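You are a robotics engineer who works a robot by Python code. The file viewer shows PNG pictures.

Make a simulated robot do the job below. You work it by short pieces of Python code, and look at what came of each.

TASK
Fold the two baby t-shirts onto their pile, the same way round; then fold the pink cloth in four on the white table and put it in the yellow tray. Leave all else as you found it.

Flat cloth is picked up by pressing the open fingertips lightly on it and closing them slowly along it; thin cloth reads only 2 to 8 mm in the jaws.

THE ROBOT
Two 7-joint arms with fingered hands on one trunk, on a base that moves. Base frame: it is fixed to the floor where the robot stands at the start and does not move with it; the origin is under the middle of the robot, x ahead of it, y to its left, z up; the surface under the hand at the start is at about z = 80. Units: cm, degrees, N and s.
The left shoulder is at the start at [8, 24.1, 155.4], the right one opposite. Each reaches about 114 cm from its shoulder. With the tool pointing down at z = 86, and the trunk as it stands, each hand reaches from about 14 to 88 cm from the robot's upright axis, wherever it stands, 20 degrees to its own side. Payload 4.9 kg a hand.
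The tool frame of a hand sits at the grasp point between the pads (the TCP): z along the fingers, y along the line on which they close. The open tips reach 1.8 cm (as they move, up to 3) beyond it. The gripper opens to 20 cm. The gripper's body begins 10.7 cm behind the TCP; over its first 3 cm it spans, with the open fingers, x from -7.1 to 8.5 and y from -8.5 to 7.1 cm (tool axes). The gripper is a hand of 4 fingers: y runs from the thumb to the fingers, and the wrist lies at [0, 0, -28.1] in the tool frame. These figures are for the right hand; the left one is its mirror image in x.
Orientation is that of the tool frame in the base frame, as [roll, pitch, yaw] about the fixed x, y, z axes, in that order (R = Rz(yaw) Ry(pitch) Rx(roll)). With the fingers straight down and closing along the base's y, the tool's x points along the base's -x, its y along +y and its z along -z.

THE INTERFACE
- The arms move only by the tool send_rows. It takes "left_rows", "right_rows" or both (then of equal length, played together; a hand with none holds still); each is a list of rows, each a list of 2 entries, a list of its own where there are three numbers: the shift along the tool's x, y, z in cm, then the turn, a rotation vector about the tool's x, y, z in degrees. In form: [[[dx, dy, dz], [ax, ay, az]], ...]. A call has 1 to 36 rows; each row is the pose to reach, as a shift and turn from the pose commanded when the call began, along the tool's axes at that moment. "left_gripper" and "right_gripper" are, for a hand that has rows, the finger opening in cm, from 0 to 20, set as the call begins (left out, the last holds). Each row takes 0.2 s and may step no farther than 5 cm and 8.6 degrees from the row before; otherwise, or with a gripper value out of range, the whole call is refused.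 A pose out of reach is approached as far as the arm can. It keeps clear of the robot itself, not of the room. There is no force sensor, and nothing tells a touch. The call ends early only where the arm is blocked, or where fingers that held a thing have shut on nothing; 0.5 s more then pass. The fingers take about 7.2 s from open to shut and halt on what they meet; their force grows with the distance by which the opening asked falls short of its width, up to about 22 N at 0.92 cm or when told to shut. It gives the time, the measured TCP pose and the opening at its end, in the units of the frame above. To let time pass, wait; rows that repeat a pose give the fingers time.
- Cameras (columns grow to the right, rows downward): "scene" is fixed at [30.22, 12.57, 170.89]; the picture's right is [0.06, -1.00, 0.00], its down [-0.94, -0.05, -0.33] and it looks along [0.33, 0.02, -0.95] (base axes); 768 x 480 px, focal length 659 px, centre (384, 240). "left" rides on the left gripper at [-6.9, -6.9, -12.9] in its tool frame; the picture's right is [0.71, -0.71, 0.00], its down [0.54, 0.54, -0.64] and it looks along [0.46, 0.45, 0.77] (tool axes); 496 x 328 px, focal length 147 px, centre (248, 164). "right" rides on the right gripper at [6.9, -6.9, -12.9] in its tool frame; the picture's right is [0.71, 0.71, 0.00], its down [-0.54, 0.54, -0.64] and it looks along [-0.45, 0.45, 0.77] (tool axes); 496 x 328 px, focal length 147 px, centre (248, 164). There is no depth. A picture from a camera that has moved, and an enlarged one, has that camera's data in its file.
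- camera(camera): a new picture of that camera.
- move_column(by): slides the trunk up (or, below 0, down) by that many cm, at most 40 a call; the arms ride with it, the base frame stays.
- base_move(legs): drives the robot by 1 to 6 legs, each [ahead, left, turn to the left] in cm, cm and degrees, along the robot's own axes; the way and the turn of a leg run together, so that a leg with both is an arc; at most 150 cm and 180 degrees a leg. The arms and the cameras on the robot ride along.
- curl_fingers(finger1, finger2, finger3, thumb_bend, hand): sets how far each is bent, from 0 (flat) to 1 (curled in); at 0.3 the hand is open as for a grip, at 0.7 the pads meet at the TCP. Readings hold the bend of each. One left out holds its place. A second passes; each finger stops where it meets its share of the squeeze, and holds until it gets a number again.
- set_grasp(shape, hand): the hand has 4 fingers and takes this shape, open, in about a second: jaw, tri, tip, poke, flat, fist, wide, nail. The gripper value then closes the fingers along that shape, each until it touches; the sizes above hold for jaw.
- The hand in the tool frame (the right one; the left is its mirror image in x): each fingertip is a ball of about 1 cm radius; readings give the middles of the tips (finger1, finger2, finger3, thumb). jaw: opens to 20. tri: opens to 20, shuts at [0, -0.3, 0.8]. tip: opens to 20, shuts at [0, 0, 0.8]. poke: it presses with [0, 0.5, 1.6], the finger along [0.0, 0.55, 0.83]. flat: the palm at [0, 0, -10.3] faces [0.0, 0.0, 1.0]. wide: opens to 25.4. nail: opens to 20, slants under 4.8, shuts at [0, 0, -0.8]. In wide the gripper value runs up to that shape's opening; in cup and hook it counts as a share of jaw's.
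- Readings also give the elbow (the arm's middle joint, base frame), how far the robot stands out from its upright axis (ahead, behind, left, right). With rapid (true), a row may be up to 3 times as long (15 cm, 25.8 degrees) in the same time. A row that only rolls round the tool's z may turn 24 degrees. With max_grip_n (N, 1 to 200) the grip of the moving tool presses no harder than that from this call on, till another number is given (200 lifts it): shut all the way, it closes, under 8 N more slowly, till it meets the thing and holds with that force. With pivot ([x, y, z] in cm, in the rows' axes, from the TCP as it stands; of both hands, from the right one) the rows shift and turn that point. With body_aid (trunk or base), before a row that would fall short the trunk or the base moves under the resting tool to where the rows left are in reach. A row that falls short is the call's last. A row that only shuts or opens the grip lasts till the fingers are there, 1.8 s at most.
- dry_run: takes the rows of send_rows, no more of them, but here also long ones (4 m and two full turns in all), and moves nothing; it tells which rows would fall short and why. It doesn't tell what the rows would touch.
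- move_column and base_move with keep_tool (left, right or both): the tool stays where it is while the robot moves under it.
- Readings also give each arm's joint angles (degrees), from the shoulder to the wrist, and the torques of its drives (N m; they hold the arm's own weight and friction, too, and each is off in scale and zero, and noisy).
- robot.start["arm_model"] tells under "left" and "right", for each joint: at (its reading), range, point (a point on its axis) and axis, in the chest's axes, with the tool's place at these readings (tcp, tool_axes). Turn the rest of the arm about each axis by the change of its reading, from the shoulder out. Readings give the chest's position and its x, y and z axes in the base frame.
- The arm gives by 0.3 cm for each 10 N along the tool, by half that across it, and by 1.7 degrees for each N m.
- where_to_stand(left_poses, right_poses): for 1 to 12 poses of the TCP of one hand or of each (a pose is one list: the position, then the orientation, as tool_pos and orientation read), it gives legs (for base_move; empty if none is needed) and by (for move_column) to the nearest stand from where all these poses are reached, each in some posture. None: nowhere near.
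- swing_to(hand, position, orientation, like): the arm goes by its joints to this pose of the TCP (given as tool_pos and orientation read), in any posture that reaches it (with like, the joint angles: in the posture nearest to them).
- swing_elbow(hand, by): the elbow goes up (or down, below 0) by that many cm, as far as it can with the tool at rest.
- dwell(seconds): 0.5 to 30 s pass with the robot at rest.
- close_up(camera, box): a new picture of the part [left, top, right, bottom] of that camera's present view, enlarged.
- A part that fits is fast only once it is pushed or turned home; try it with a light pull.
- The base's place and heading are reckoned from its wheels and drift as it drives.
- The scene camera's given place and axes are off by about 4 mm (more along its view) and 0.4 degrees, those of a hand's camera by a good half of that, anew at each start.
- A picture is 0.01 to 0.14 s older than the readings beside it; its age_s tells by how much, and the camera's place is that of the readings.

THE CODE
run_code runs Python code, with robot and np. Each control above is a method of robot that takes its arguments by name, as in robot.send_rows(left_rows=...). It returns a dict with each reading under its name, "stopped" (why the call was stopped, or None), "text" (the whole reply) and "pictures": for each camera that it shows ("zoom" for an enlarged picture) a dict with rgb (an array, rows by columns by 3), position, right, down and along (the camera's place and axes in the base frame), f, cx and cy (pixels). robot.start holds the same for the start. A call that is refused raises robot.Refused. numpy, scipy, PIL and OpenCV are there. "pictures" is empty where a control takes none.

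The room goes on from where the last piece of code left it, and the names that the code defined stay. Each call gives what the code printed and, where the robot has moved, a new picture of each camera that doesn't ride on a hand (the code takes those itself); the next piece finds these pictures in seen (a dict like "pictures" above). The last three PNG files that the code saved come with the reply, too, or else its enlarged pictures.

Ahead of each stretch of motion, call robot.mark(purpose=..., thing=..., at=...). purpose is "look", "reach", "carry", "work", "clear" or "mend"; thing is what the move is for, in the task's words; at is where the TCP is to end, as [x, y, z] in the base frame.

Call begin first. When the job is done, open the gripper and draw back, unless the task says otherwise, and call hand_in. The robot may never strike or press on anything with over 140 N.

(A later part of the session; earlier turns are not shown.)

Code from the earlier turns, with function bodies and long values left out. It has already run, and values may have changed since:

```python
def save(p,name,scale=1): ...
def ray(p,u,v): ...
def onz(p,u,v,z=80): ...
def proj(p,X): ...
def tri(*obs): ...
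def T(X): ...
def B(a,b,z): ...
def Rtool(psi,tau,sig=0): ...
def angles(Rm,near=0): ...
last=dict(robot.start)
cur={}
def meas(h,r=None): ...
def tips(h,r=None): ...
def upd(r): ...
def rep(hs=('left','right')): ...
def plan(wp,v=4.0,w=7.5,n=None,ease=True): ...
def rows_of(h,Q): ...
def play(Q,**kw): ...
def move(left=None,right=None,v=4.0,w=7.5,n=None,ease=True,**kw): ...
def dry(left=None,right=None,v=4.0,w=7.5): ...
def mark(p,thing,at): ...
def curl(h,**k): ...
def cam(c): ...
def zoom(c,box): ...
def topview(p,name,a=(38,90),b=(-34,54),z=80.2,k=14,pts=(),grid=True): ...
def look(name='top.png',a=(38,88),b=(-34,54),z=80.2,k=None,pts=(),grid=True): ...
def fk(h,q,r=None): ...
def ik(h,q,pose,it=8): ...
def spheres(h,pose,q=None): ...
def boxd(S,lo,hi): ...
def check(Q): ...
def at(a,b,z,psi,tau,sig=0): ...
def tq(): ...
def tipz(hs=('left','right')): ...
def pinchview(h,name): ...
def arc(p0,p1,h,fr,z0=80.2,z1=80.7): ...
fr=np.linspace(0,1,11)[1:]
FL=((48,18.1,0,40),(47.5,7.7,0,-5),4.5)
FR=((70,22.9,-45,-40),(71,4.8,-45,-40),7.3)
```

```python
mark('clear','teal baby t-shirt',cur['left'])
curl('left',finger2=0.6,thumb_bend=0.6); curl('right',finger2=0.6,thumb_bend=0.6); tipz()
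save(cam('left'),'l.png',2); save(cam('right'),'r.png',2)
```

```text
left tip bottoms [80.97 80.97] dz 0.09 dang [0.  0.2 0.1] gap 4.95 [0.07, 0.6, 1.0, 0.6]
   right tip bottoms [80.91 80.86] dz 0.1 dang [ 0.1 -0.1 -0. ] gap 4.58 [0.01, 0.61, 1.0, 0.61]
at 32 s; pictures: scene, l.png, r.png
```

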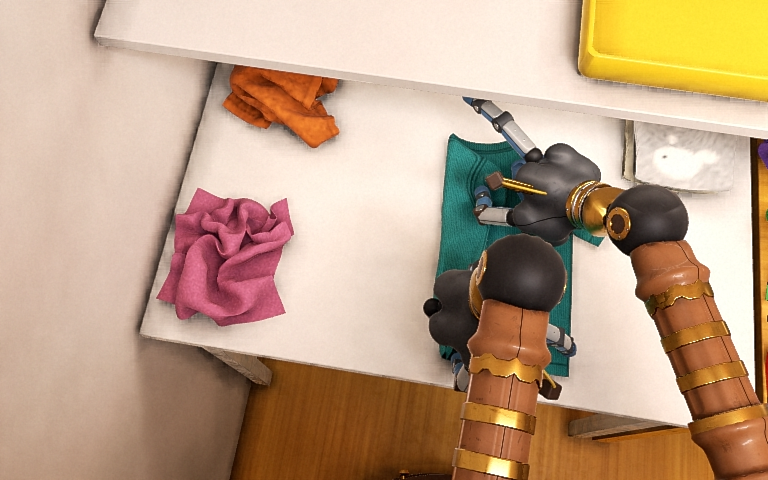

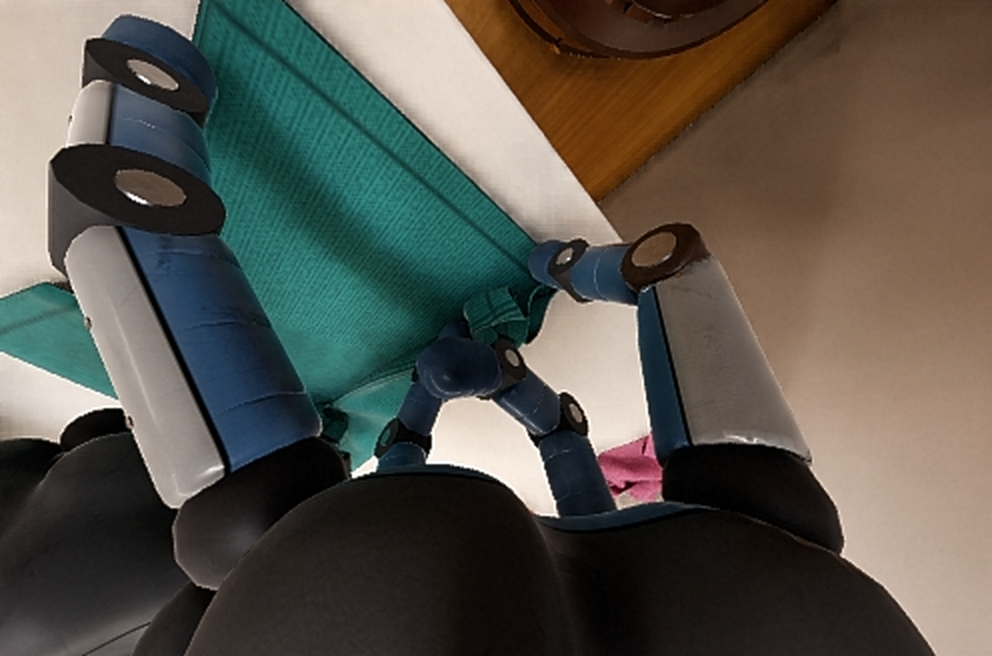

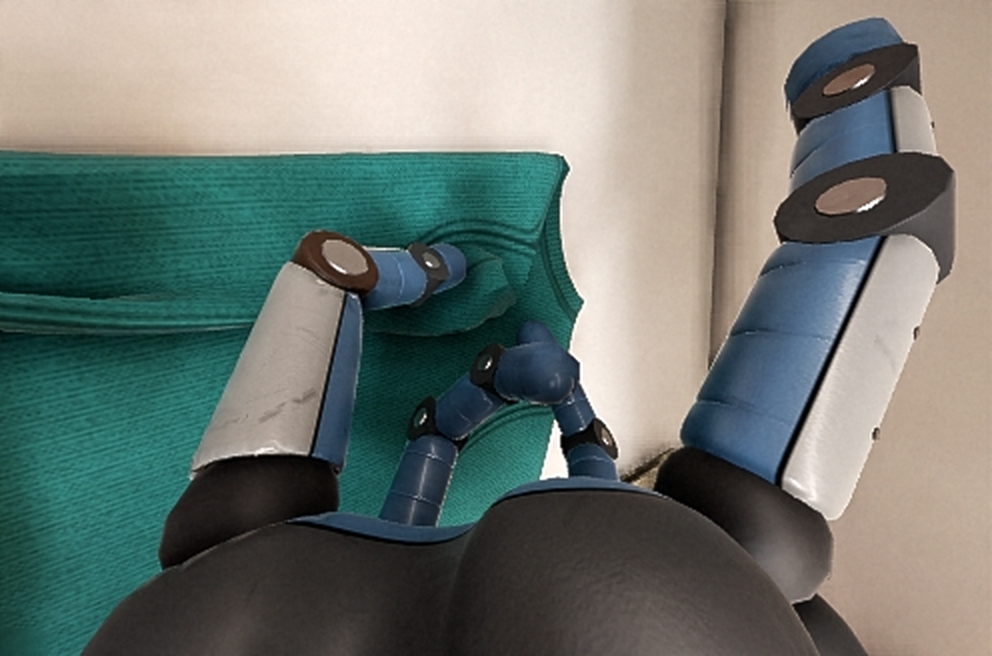

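```python
wp=dict(left=[at(47.5,7.7,85,0,0),at(50,8,90,25,22),at(53,9,92,45,38)],right=[at(70.5,3.5,85,-45,-40),at(63,-5,87,-30,-40),at(52,-9,86,0,-40)])
Q=plan(wp); check(Q)
mark('reach','teal baby t-shirt',at(48,-6.3,80.2,0,-40))
play(Q); rep()
look('top.png',a=(38,86),b=(-22,34))
save(cam('left'),'l.png',2); save(cam('right'),'r.png',2)
```

```text
12 rows {'left shelf': (8.8, 11), 'left wall': (26.2, 0), 'left table(body)': (2.9, 0), 'left ik': (-0.0, 11), 'right shelf': (4.2, 1), 'right wall': (18.3, 0), 'right table(body)': (5.6, 0), 'right ik': (-0.0, 11), 'arms': (1.3, 5)}
   end q {'left': array([ 80., -40., -54., 116.,   6., -86.,   5.]), 'right': array([ 35.,  -5., -21.,  99.,  38., -98.,  -4.])} elbow {'left': array([  7.,  -2., 120.]), 'right': array([ 11., -22., 110.])}
left pose [52.53  9.38 93.71 45.14 38.1   0.08] err [-0.12  0.03  0.08] w 12.98 bend [0.07, 0.6, 1.0, 0.6]
   wrist [ 40.26  21.63 115.82] elbow [  6.71  -2.74 119.9 ] q [79.7, -40.7, -53.6, 116.2, 6.5, -85.8, 4.2]
right pose [ 51.88  -9.59  87.73  -0.09 -40.3   -0.23] err [-0.12 -0.07  0.12] w 13.06 bend [0.01, 0.6, 1.0, 0.6]
   wrist [ 51.77 -27.76 109.16] elbow [ 10.45 -21.76 110.5 ] q [32.6, -5.7, -18.6, 99.4, 38.5, -98.1, -4.0]
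t 34.7 stopped None
at 35 s; pictures: scene, top.png, l.png, r.png
```

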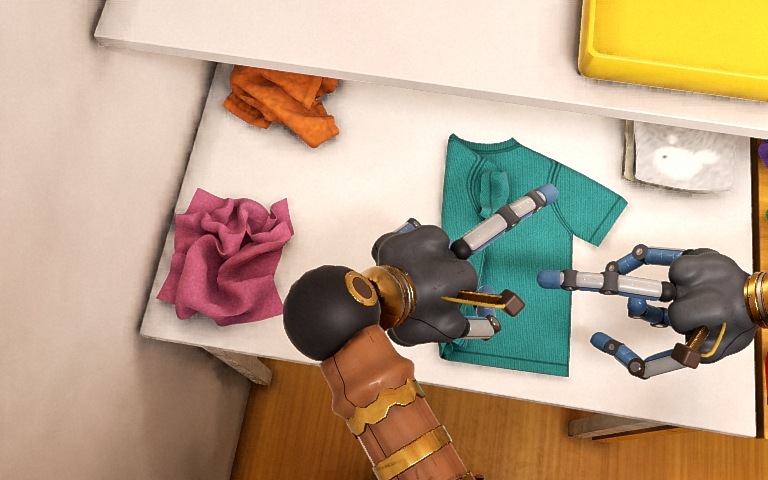

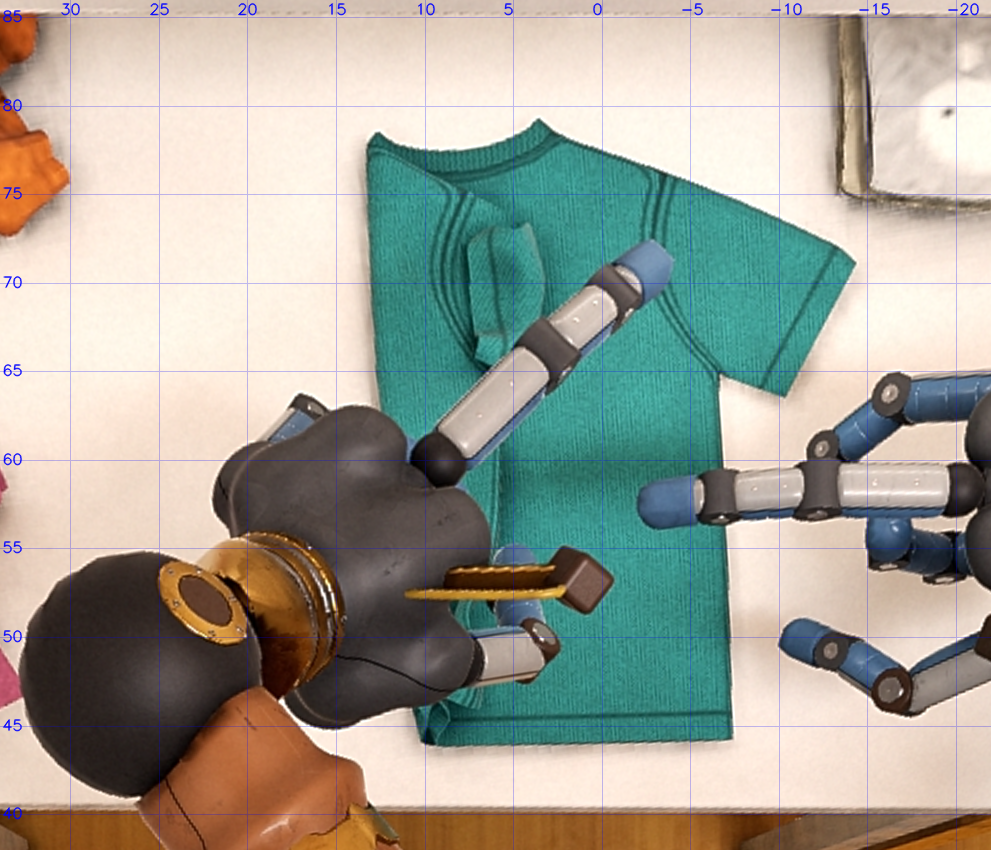

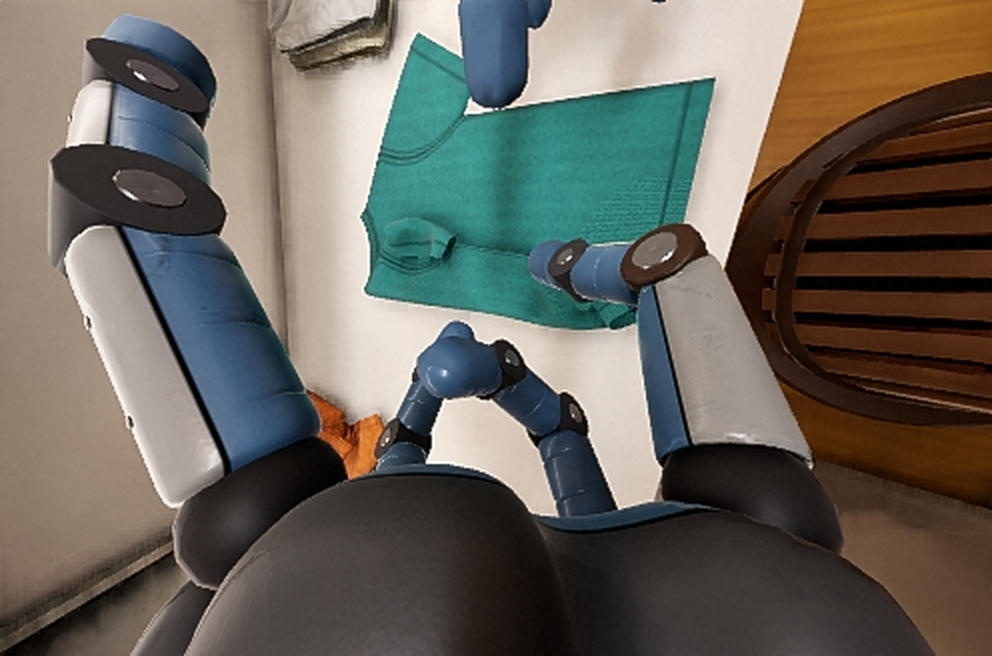

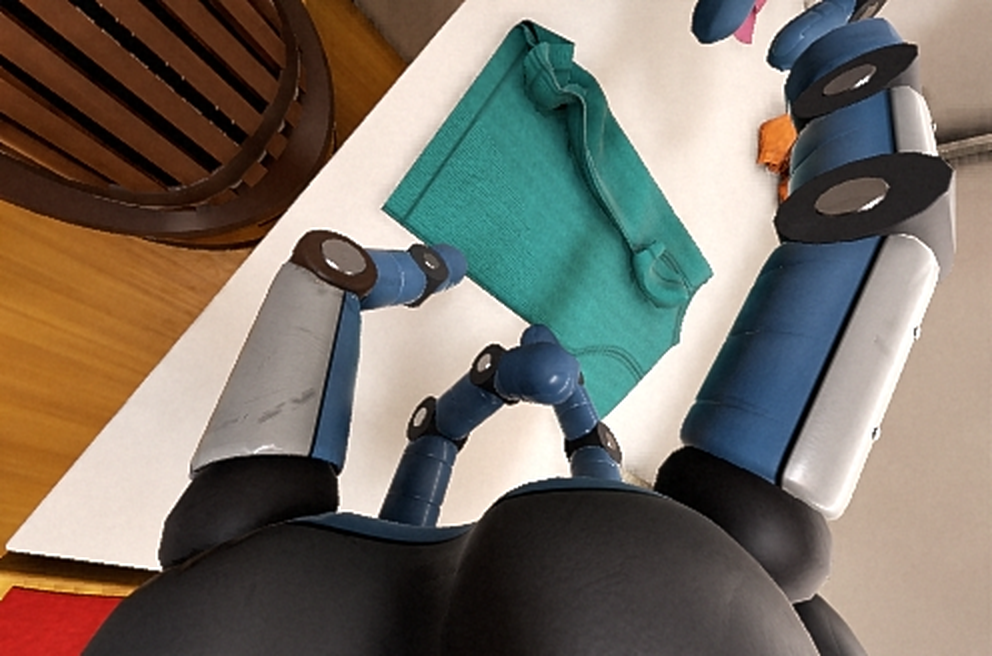

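```python
p=zoom('right',[225,0,375,170]); save(p,'z1.png',2)
topview(p,'z2.png',a=(40,82),b=(-5,20),z=80.5,k=20)
p=zoom('left',[170,90,350,190]); topview(p,'z3.png',a=(40,82),b=(-5,20),z=80.5,k=20)
```

```text
at 35 s; pictures: z1.png, z2.png, z3.png
```

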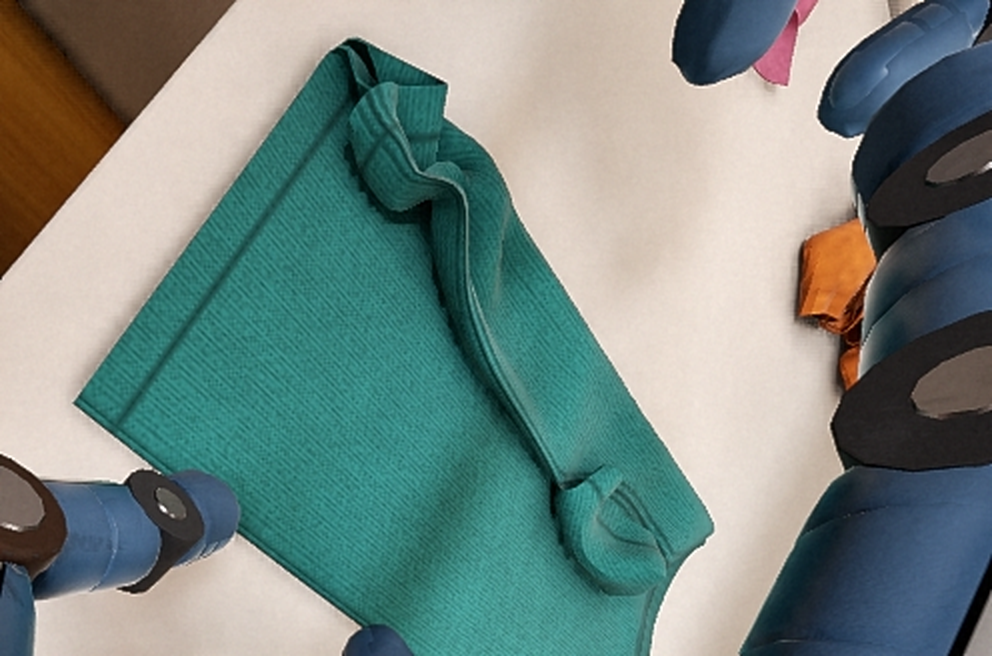

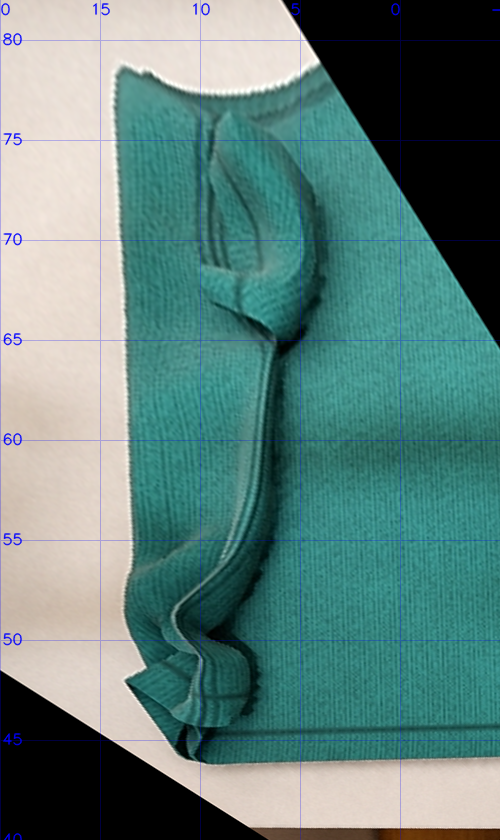

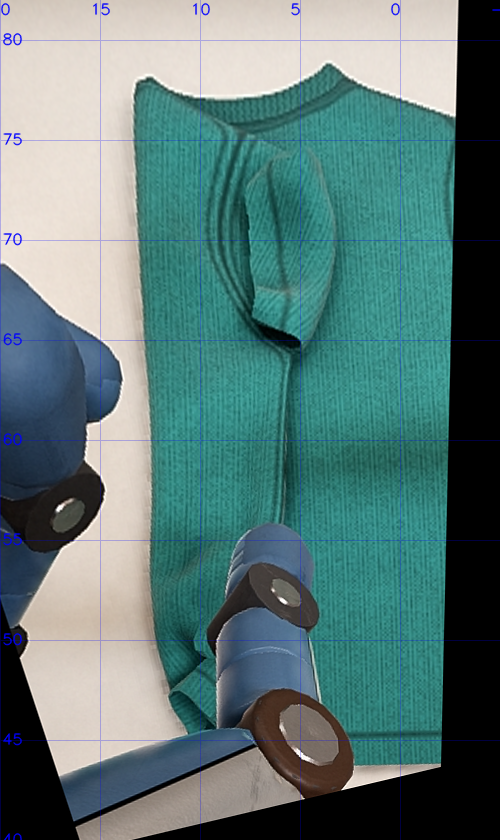

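```python
R1=at(50,-17,85,0,-40)
wp=dict(left=[at(49.5,15.5,85,45,38),at(48.9,16.2,81.7,45,38)],right=[at(51,-14,85.5,0,-40),R1])
Q=plan(wp,v=3); check(Q)
mark('mend','teal baby t-shirt',at(47.8,1.2,80.7,45,38))
play(Q)
wp=dict(left=[at(48.7,12,81.3,45,38),at(48.3,7,80.9,45,38),at(47.8,1.5,80.7,45,38),at(48.5,-0.5,84,45,38)])
Q=plan(wp,v=1.5); check(Q); play(Q)
save(cam('left'),'l.png',2); save(cam('right'),'r.png',2)
```

```text
7 rows {'left shelf': (9.3, 0), 'left wall': (19.3, 6), 'left table(body)': (5.4, 6), 'left ik': (-0.0, 6), 'right shelf': (9.2, 0), 'right wall': (37.4, 0), 'right table(body)': (8.5, 6), 'right ik': (-0.0, 6), 'arms': (6.6, 0)}
   end q {'left': array([ 81., -34., -43., 105.,  16., -81.,  -6.]), 'right': array([  37.,   -5.,  -13.,   98.,   38., -104.,  -13.])} elbow {'left': array([  7.,   2., 117.]), 'right': array([ 11., -22., 111.])}
15 rows {'left shelf': (17.9, 14), 'left wall': (19.8, 0), 'left table(body)': (4.4, 10), 'left ik': (-0.0, 14), 'arms': (1.8, 14)}
   end q {'left': array([ 75., -49., -46., 107.,   6., -69.,  -3.])} elbow {'left': array([  3.,  -7., 124.])}
at 40 s; pictures: scene, l.png, r.png
```

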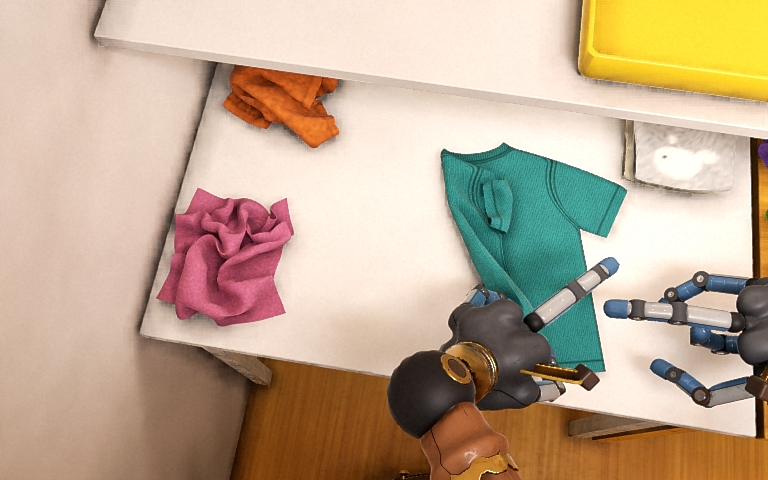

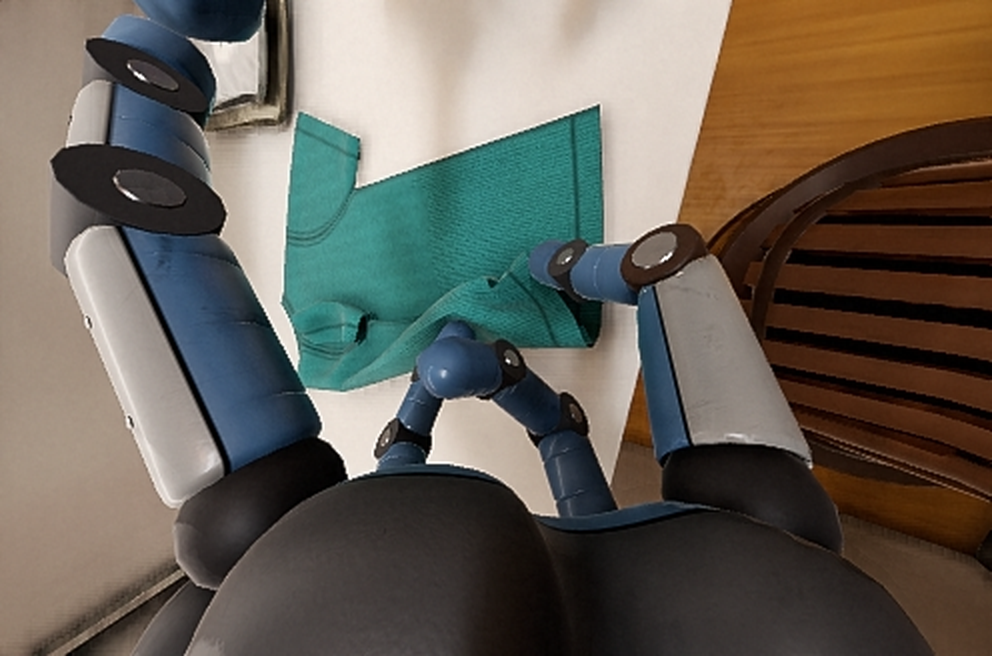

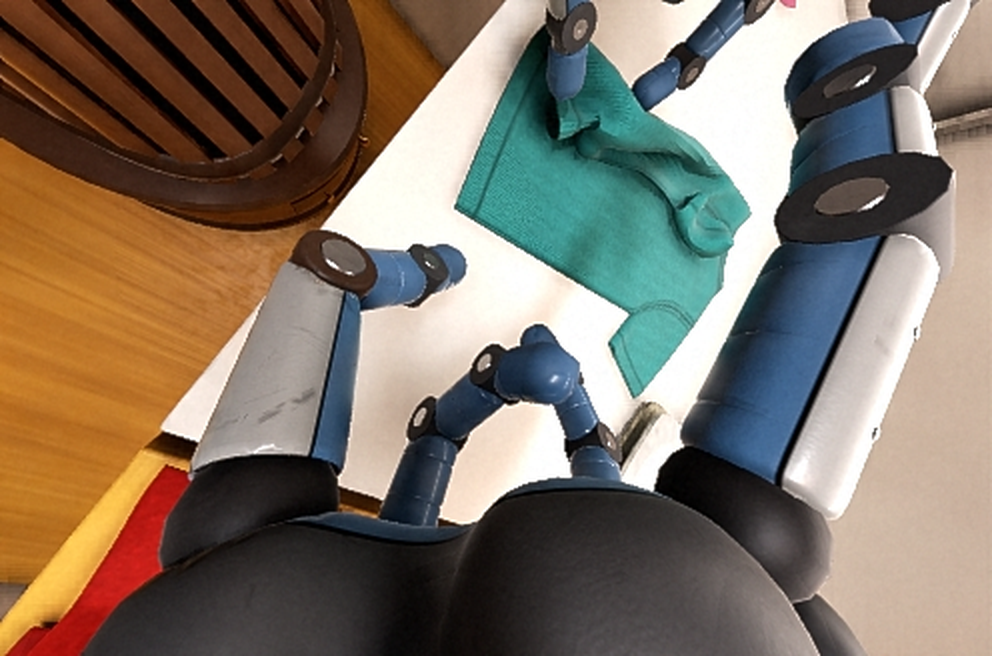

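```python
pr=zoom('right',[220,0,390,140]); save(pr,'z1.png',2)
pl=zoom('left',[135,100,320,215]); save(pl,'z2.png',2)
look('top.png',a=(38,86),b=(-22,24))
print(tips('left'))
```

```text
[[55.45 -7.41 95.  ]
 [50.94  1.93 85.08]
 [47.06  0.94 91.82]
 [46.02 -2.99 85.05]]
at 40 s; pictures: z1.png, z2.png, top.png
```

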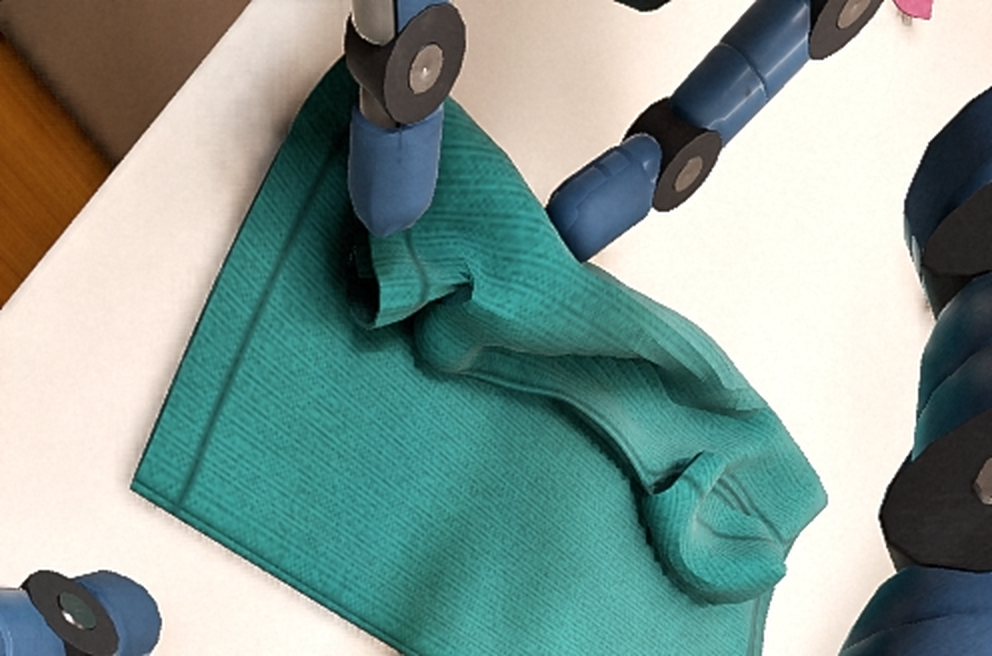

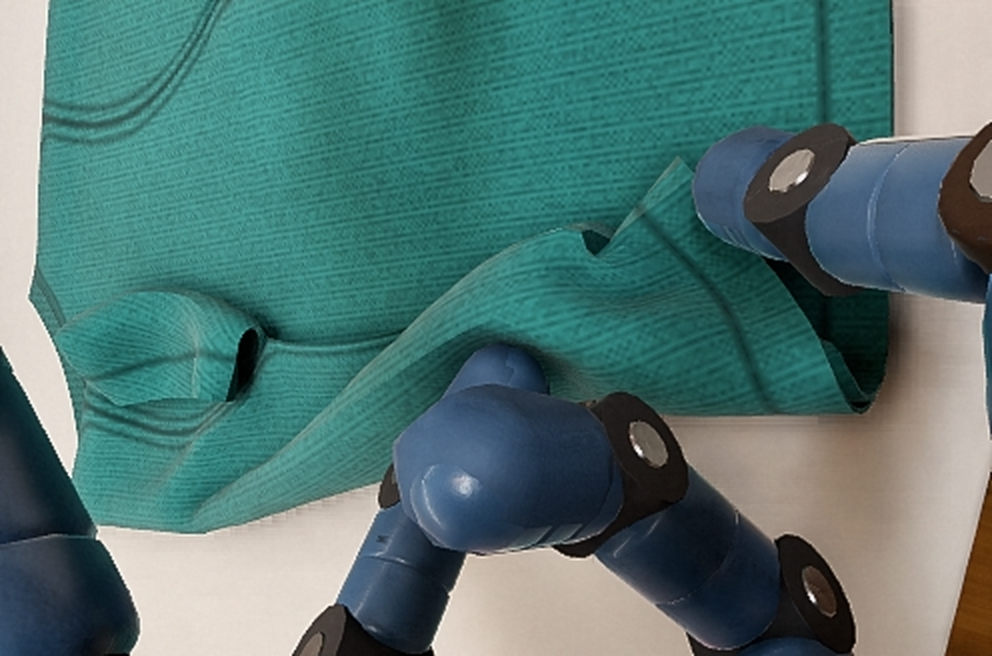

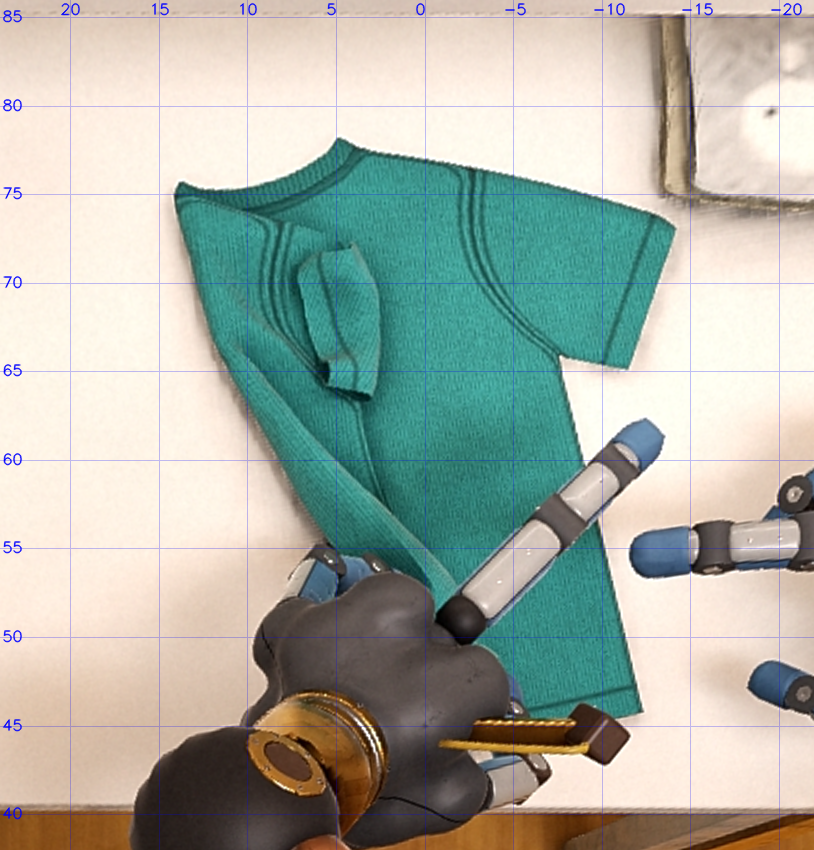

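```python
for nm,(a,b_) in dict(corner=((680,158),(372,328)),stitch=((643,203),(422,303)),notch=((598,252),(470,290)),hemR=((891,0),(132,488)),cuff=((258,330),(652,493))).items():
    X,e=tri((pl,a[0]/2,a[1]/2),(pr,b_[0]/2,b_[1]/2)); print(nm,T(X),e)
print([T(onz(pl,u/2,v/2,z)) for u,v,z in[(865,412,80.8),(888,380,80.3),(780,270,82.5),(680,414,81),(570,226,82)]])
```

```text
corner [48.44 -3.65 82.16] [array([-2.4, -0. ]), array([-1.5, -1. ])]
stitch [48.93 -2.54 83.1 ] [array([-4. , -0.1]), array([-2.6, -1.7])]
notch [49.75 -1.31 83.59] [array([-4.9, -0.1]), array([-3.2, -1.9])]
hemR [46.24 -9.18 72.91] [array([-10.4,  -0.2]), array([-6.4, -5.2])]
cuff [62.9   3.34 81.61] [array([-1.4,  0.1]), array([-1. , -0.2])]
[array([43.27,  1.76, 80.8 ]), array([42.94,  0.99, 80.3 ]), array([45.48, -1.46, 82.5 ]), array([47.84,  2.86, 81.  ]), array([51.14, -1.69, 82.  ])]
at 40 s; pictures: none, as the robot has not moved
```

```python
def toolpt(h,u,v,xplane):
    s=1 if h=='right' else -1
    o=np.array([s*6.9,-6.9,-12.9]); rt=np.array([0.7071,s*0.7071,0]); dn=np.array([-s*0.543,0.543,-0.64]); al=np.array([-s*0.4525,0.4525,0.768])
    d=al+rt*(u-248)/147+dn*(v-164)/147; return o+d*(xplane-o[0])/d[0]
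print('bend .6: DIP',toolpt('right',215,132,1.0),'PIP',toolpt('right',170,128,1.15),'tip',toolpt('right',224,132,0))
print('bend .7: DIP',toolpt('right',233,144,1.0),'PIP',toolpt('right',203,148,1.15))
```

```text
bend .6: DIP [ 1.   -4.8  -2.04] PIP [ 1.15 -7.36 -5.25] tip [ 0.   -3.54  1.02]
bend .7: DIP [ 1.   -2.89 -1.71] PIP [ 1.15 -5.23 -5.  ]
at 40 s; pictures: none, as the robot has not moved
```

```python
def scoop(a,b,z,psi,sig,tau=0,r=1.15):
    "pose with the lower fingertip's centre at (a,b,z); lower is finger2 for sig>0, thumb for sig<0"
    Rm=Rtool(psi,tau,sig); return np.r_[np.array([a,b,z])-Rm@np.array([0,np.sign(sig)*r,0.8]),psi,tau,sig]
mark('mend','teal baby t-shirt',scoop(48.2,-2.1,81.6,-90,45))
curl('right',finger2=0.69,thumb_bend=0.56)
wp=dict(left=[at(51,8,88,45,38),at(55,18,89,45,38),at(57,24,88,45,38)],right=[(49.5,-15,87,-35,-25,18),(48.5,-11,85,-75,-7,40),scoop(48.2,-6.5,81.7,-90,45)])
Q=dry(**wp); check(Q); play(Q); rep(); print(tips('right'))
pr=cam('right'); save(pr,'r.png',2); save(cam('left'),'l.png',2)
look('top.png',a=(38,86),b=(-22,24))
```

```text
15 rows: every row is in reach
left fingertips at the last pose, as now bent (base frame): [[65.3, 10.6, 99.0], [61.8, 20.4, 89.0], [57.8, 19.7, 95.8], [56.3, 16.0, 89.0]]
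right fingertips at the last pose, as now bent (base frame): [[61.1, -13.2, 83.9], [47.2, -11.5, 81.3], [49.4, -15.3, 87.2], [47.6, -7.3, 85.7]]
15 rows {'left shelf': (10.4, 12), 'left wall': (11.5, 14), 'left table(body)': (8.0, 0), 'left ik': (-0.0, 14), 'right shelf': (10.8, 9), 'right wall': (33.6, 12), 'right table(body)': (1.5, 14), 'right ik': (-0.0, 14), 'arms': (1.8, 2)}
   end q {'left': array([101., -26., -64., 103.,  14., -91.,   0.]), 'right': array([ 40., -10., -25.,  94.,  40., -93.,  80.])} elbow {'left': array([ 14.,   8., 115.]), 'right': array([  8., -20., 111.])}
left pose [56.51 24.4  89.64 45.08 38.1   0.16] err [-0.14  0.05  0.01] w 12.98 bend [0.07, 0.6, 1.0, 0.6]
   wrist [ 44.28  36.68 111.75] elbow [ 10.05  12.88 112.4 ] q [88.6, -18.4, -60.6, 104.2, 21.7, -88.6, 9.7]
right pose [ 48.13  -6.2   83.15 -90.    -0.14  45.  ] err [-0.07  0.05  0.07] w 13.33 bend [0.01, 0.69, 1.0, 0.56]
   wrist [ 48.06 -26.07 103.02] elbow [  7.72 -18.62 110.9 ] q [44.2, -11.0, -27.4, 94.7, 39.1, -93.9, 78.6]
t 45.0 stopped None
[[ 62.2   -6.97  83.95]
 [ 48.16  -6.49  81.71]
 [ 50.62 -10.23  87.21]
 [ 48.05  -2.37  85.67]]
at 45 s; pictures: scene, r.png, l.png, top.png
```

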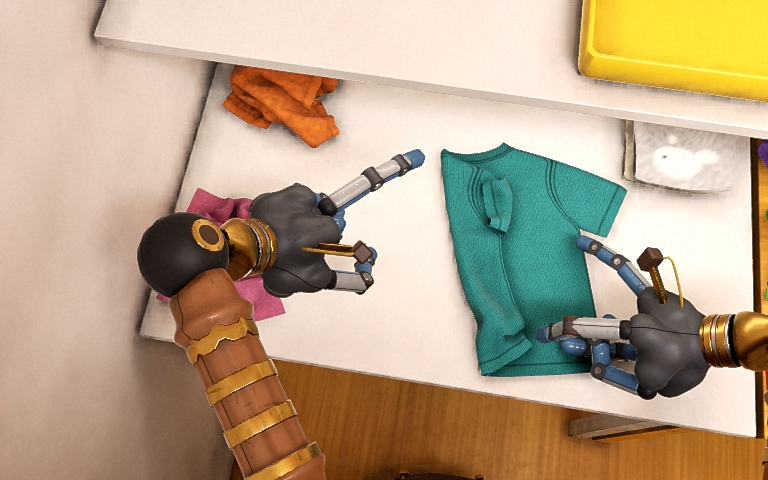

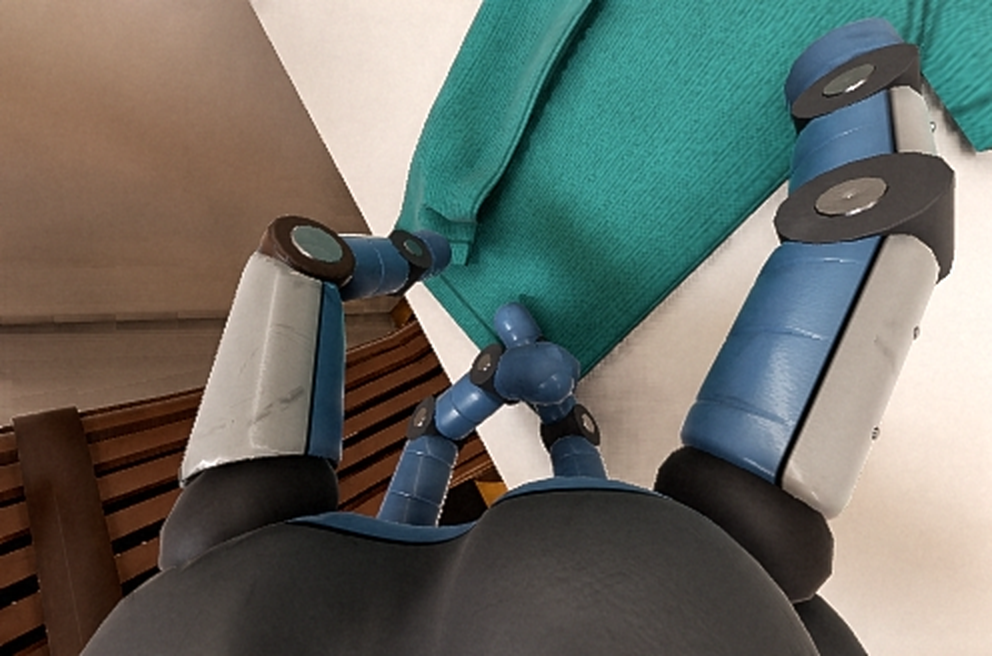

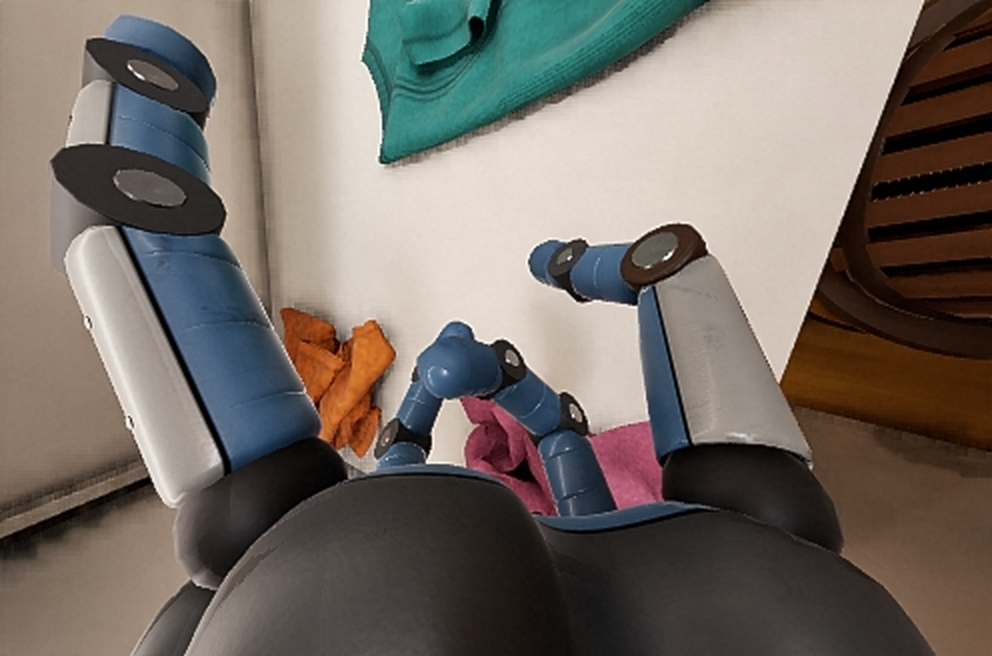

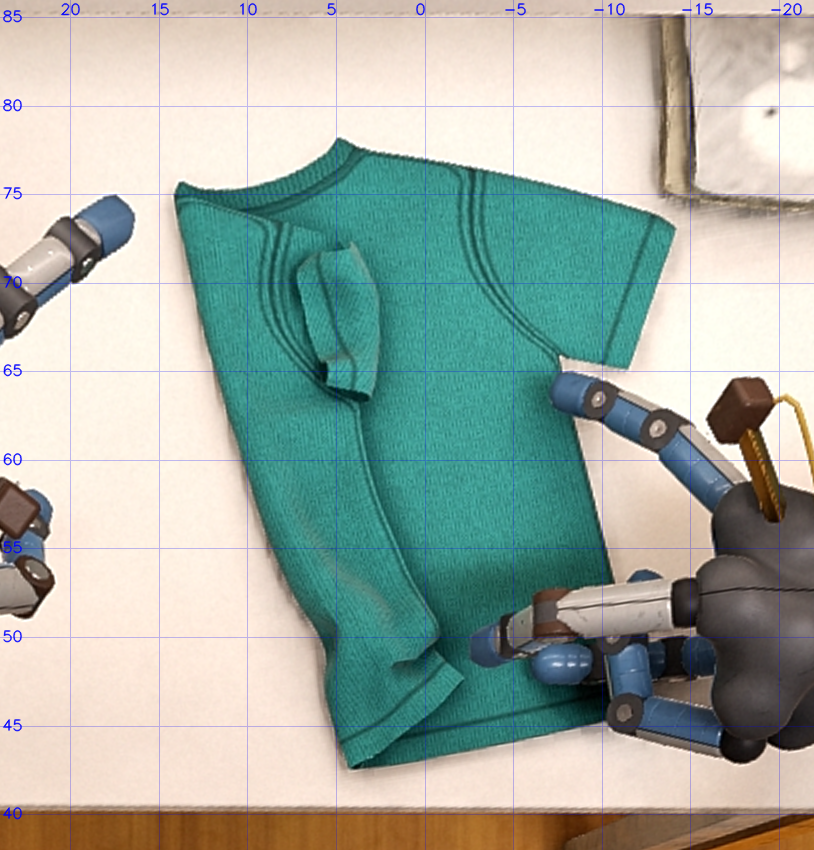

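```python
pr=zoom('right',[190,70,280,160]); save(pr,'z1.png',2)
ps=zoom('scene',[460,290,590,385]); save(ps,'z2.png',1.3)
print(pr['rgb'].shape,ps['rgb'].shape)
```

```text
(328, 496, 3) (480, 768, 3)
at 45 s; pictures: z1.png, z2.png
```

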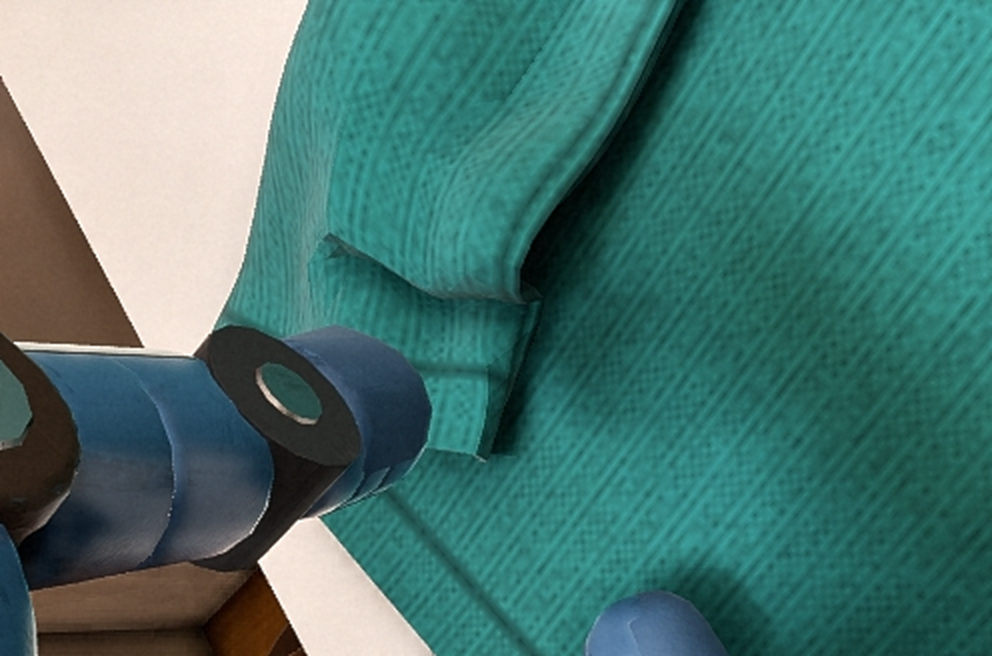

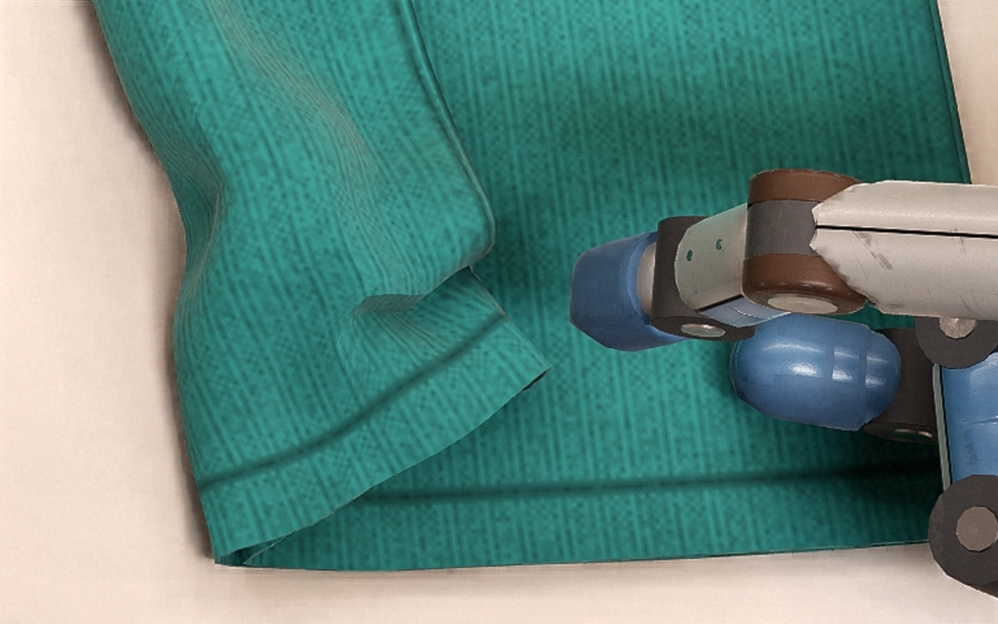

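```python
for nm,(a,b_) in dict(corner=((549,369),(483,459)),stitch=((504,316),(495,372)),notch=((472,268),(535,295)),dimple=((362,308),(328,243))).items():
    X,e=tri((ps,a[0]/1.3,a[1]/1.3),(pr,b_[0]/2,b_[1]/2)); print(nm,T(X),e)
print(T(onz(ps,755/1.3,370/1.3,81.7)))
```

```text
corner [47.35 -1.94 81.5 ] [array([1.4, 2.2]), array([ 0.3, -1.8])]
stitch [48.36 -0.9  81.44] [array([0.1, 0.5]), array([ 0.1, -0.2])]
notch [49.47 -0.17 80.94] [array([-2.1, -3.6]), array([-0.7,  3.4])]
dimple [47.69  2.25 82.99] [array([0.8, 1.9]), array([ 0.3, -1.4])]
[48.01 -6.06 81.7 ]
at 45 s; pictures: none, as the robot has not moved
```

```python
mark('mend','teal baby t-shirt',at(47.5,-0.2,81.2,-97,0,12))
curl('right',finger2=0.6,thumb_bend=0.6) if False else None
# finger2 is at r=1.2, thumb at r=4.5: outer tip goes just beyond the corner, thumb onto the arch
g=scoop(47.2,-3.15,81.55,-97,13)
Q=plan(dict(right=[scoop(47.6,-4.6,83.0,-94,27),g]),v=2); check(Q); play(Q); print(tips('right'))
save(zoom('right',[156,70,306,210]),'r.png',1.5)
```

```text
7 rows {'right shelf': (14.2, 3), 'right wall': (33.8, 0), 'right table(body)': (2.2, 0), 'right ik': (-0.0, 6), 'arms': (15.8, 6)}
   end q {'right': array([ 35., -12., -42., 103.,   4., -90., 109.])} elbow {'right': array([  6., -18., 111.])}
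[[61.16 -4.04 83.84]
 [47.13 -3.17 81.67]
 [49.53 -3.7  88.32]
 [47.68  2.4  82.84]]
at 47 s; pictures: scene, r.png
```

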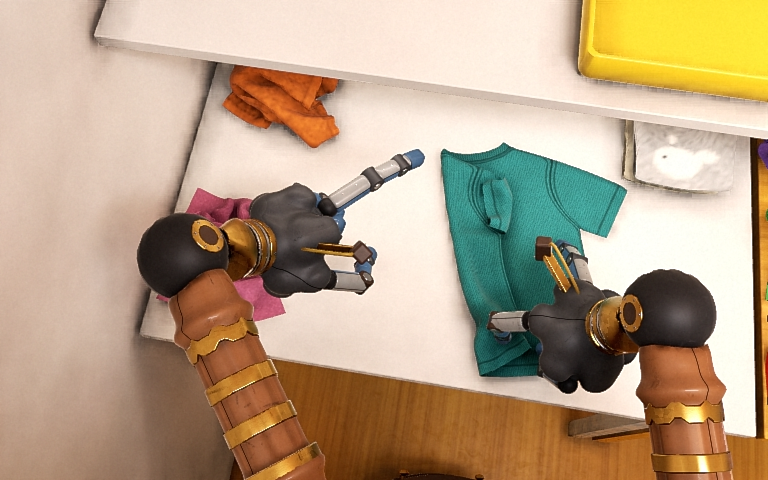

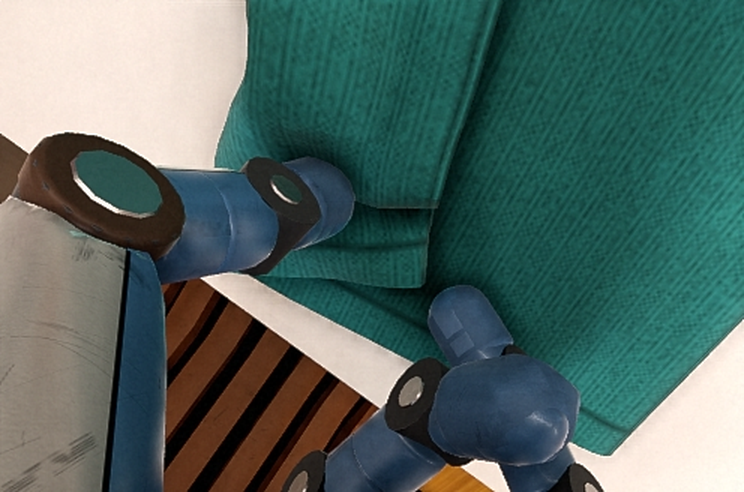

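```python
curl('right',finger2=0.72,thumb_bend=0.72); tipz(['right']); print(last['right_fingertips'])
save(zoom('right',[156,70,306,210]),'r.png',1.5)
```

```text
right tip bottoms [80.96 81.15] dz 0.12 dang [ 0.2 -0.1 -0. ] gap -0.21 [0.01, 0.71, 1.0, 0.7]
[[14.07, -0.02, -1.08], [-0.05, 0.74, 0.6], [2.5, -0.02, -5.72], [-0.01, -1.04, 0.81]]
at 48 s; pictures: scene, r.png
```

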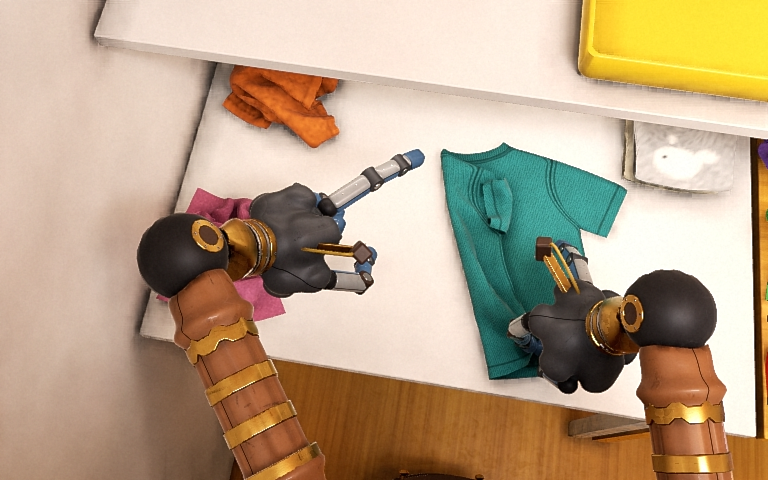

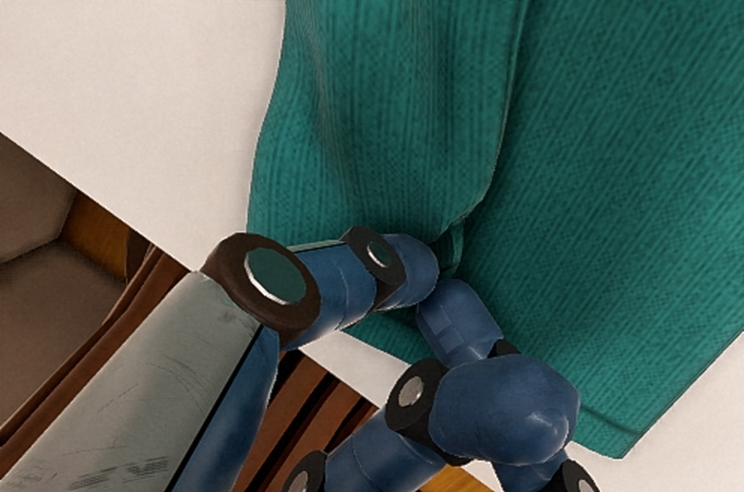

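```python
mark('mend','teal baby t-shirt',at(47.5,-6,85,-90,0,15))
move(right=[at(47.3,-2.2,83.5,-97,0,13),at(47.5,-7,85.5,-90,0,20)],v=2)
curl('right',finger2=0.6,thumb_bend=0.6)
pr=zoom('right',[130,30,310,200]); save(pr,'z1.png',2)
ps=look('top.png',a=(38,82),b=(-18,18))
```

```text
at 51 s; pictures: scene, z1.png, top.png
```

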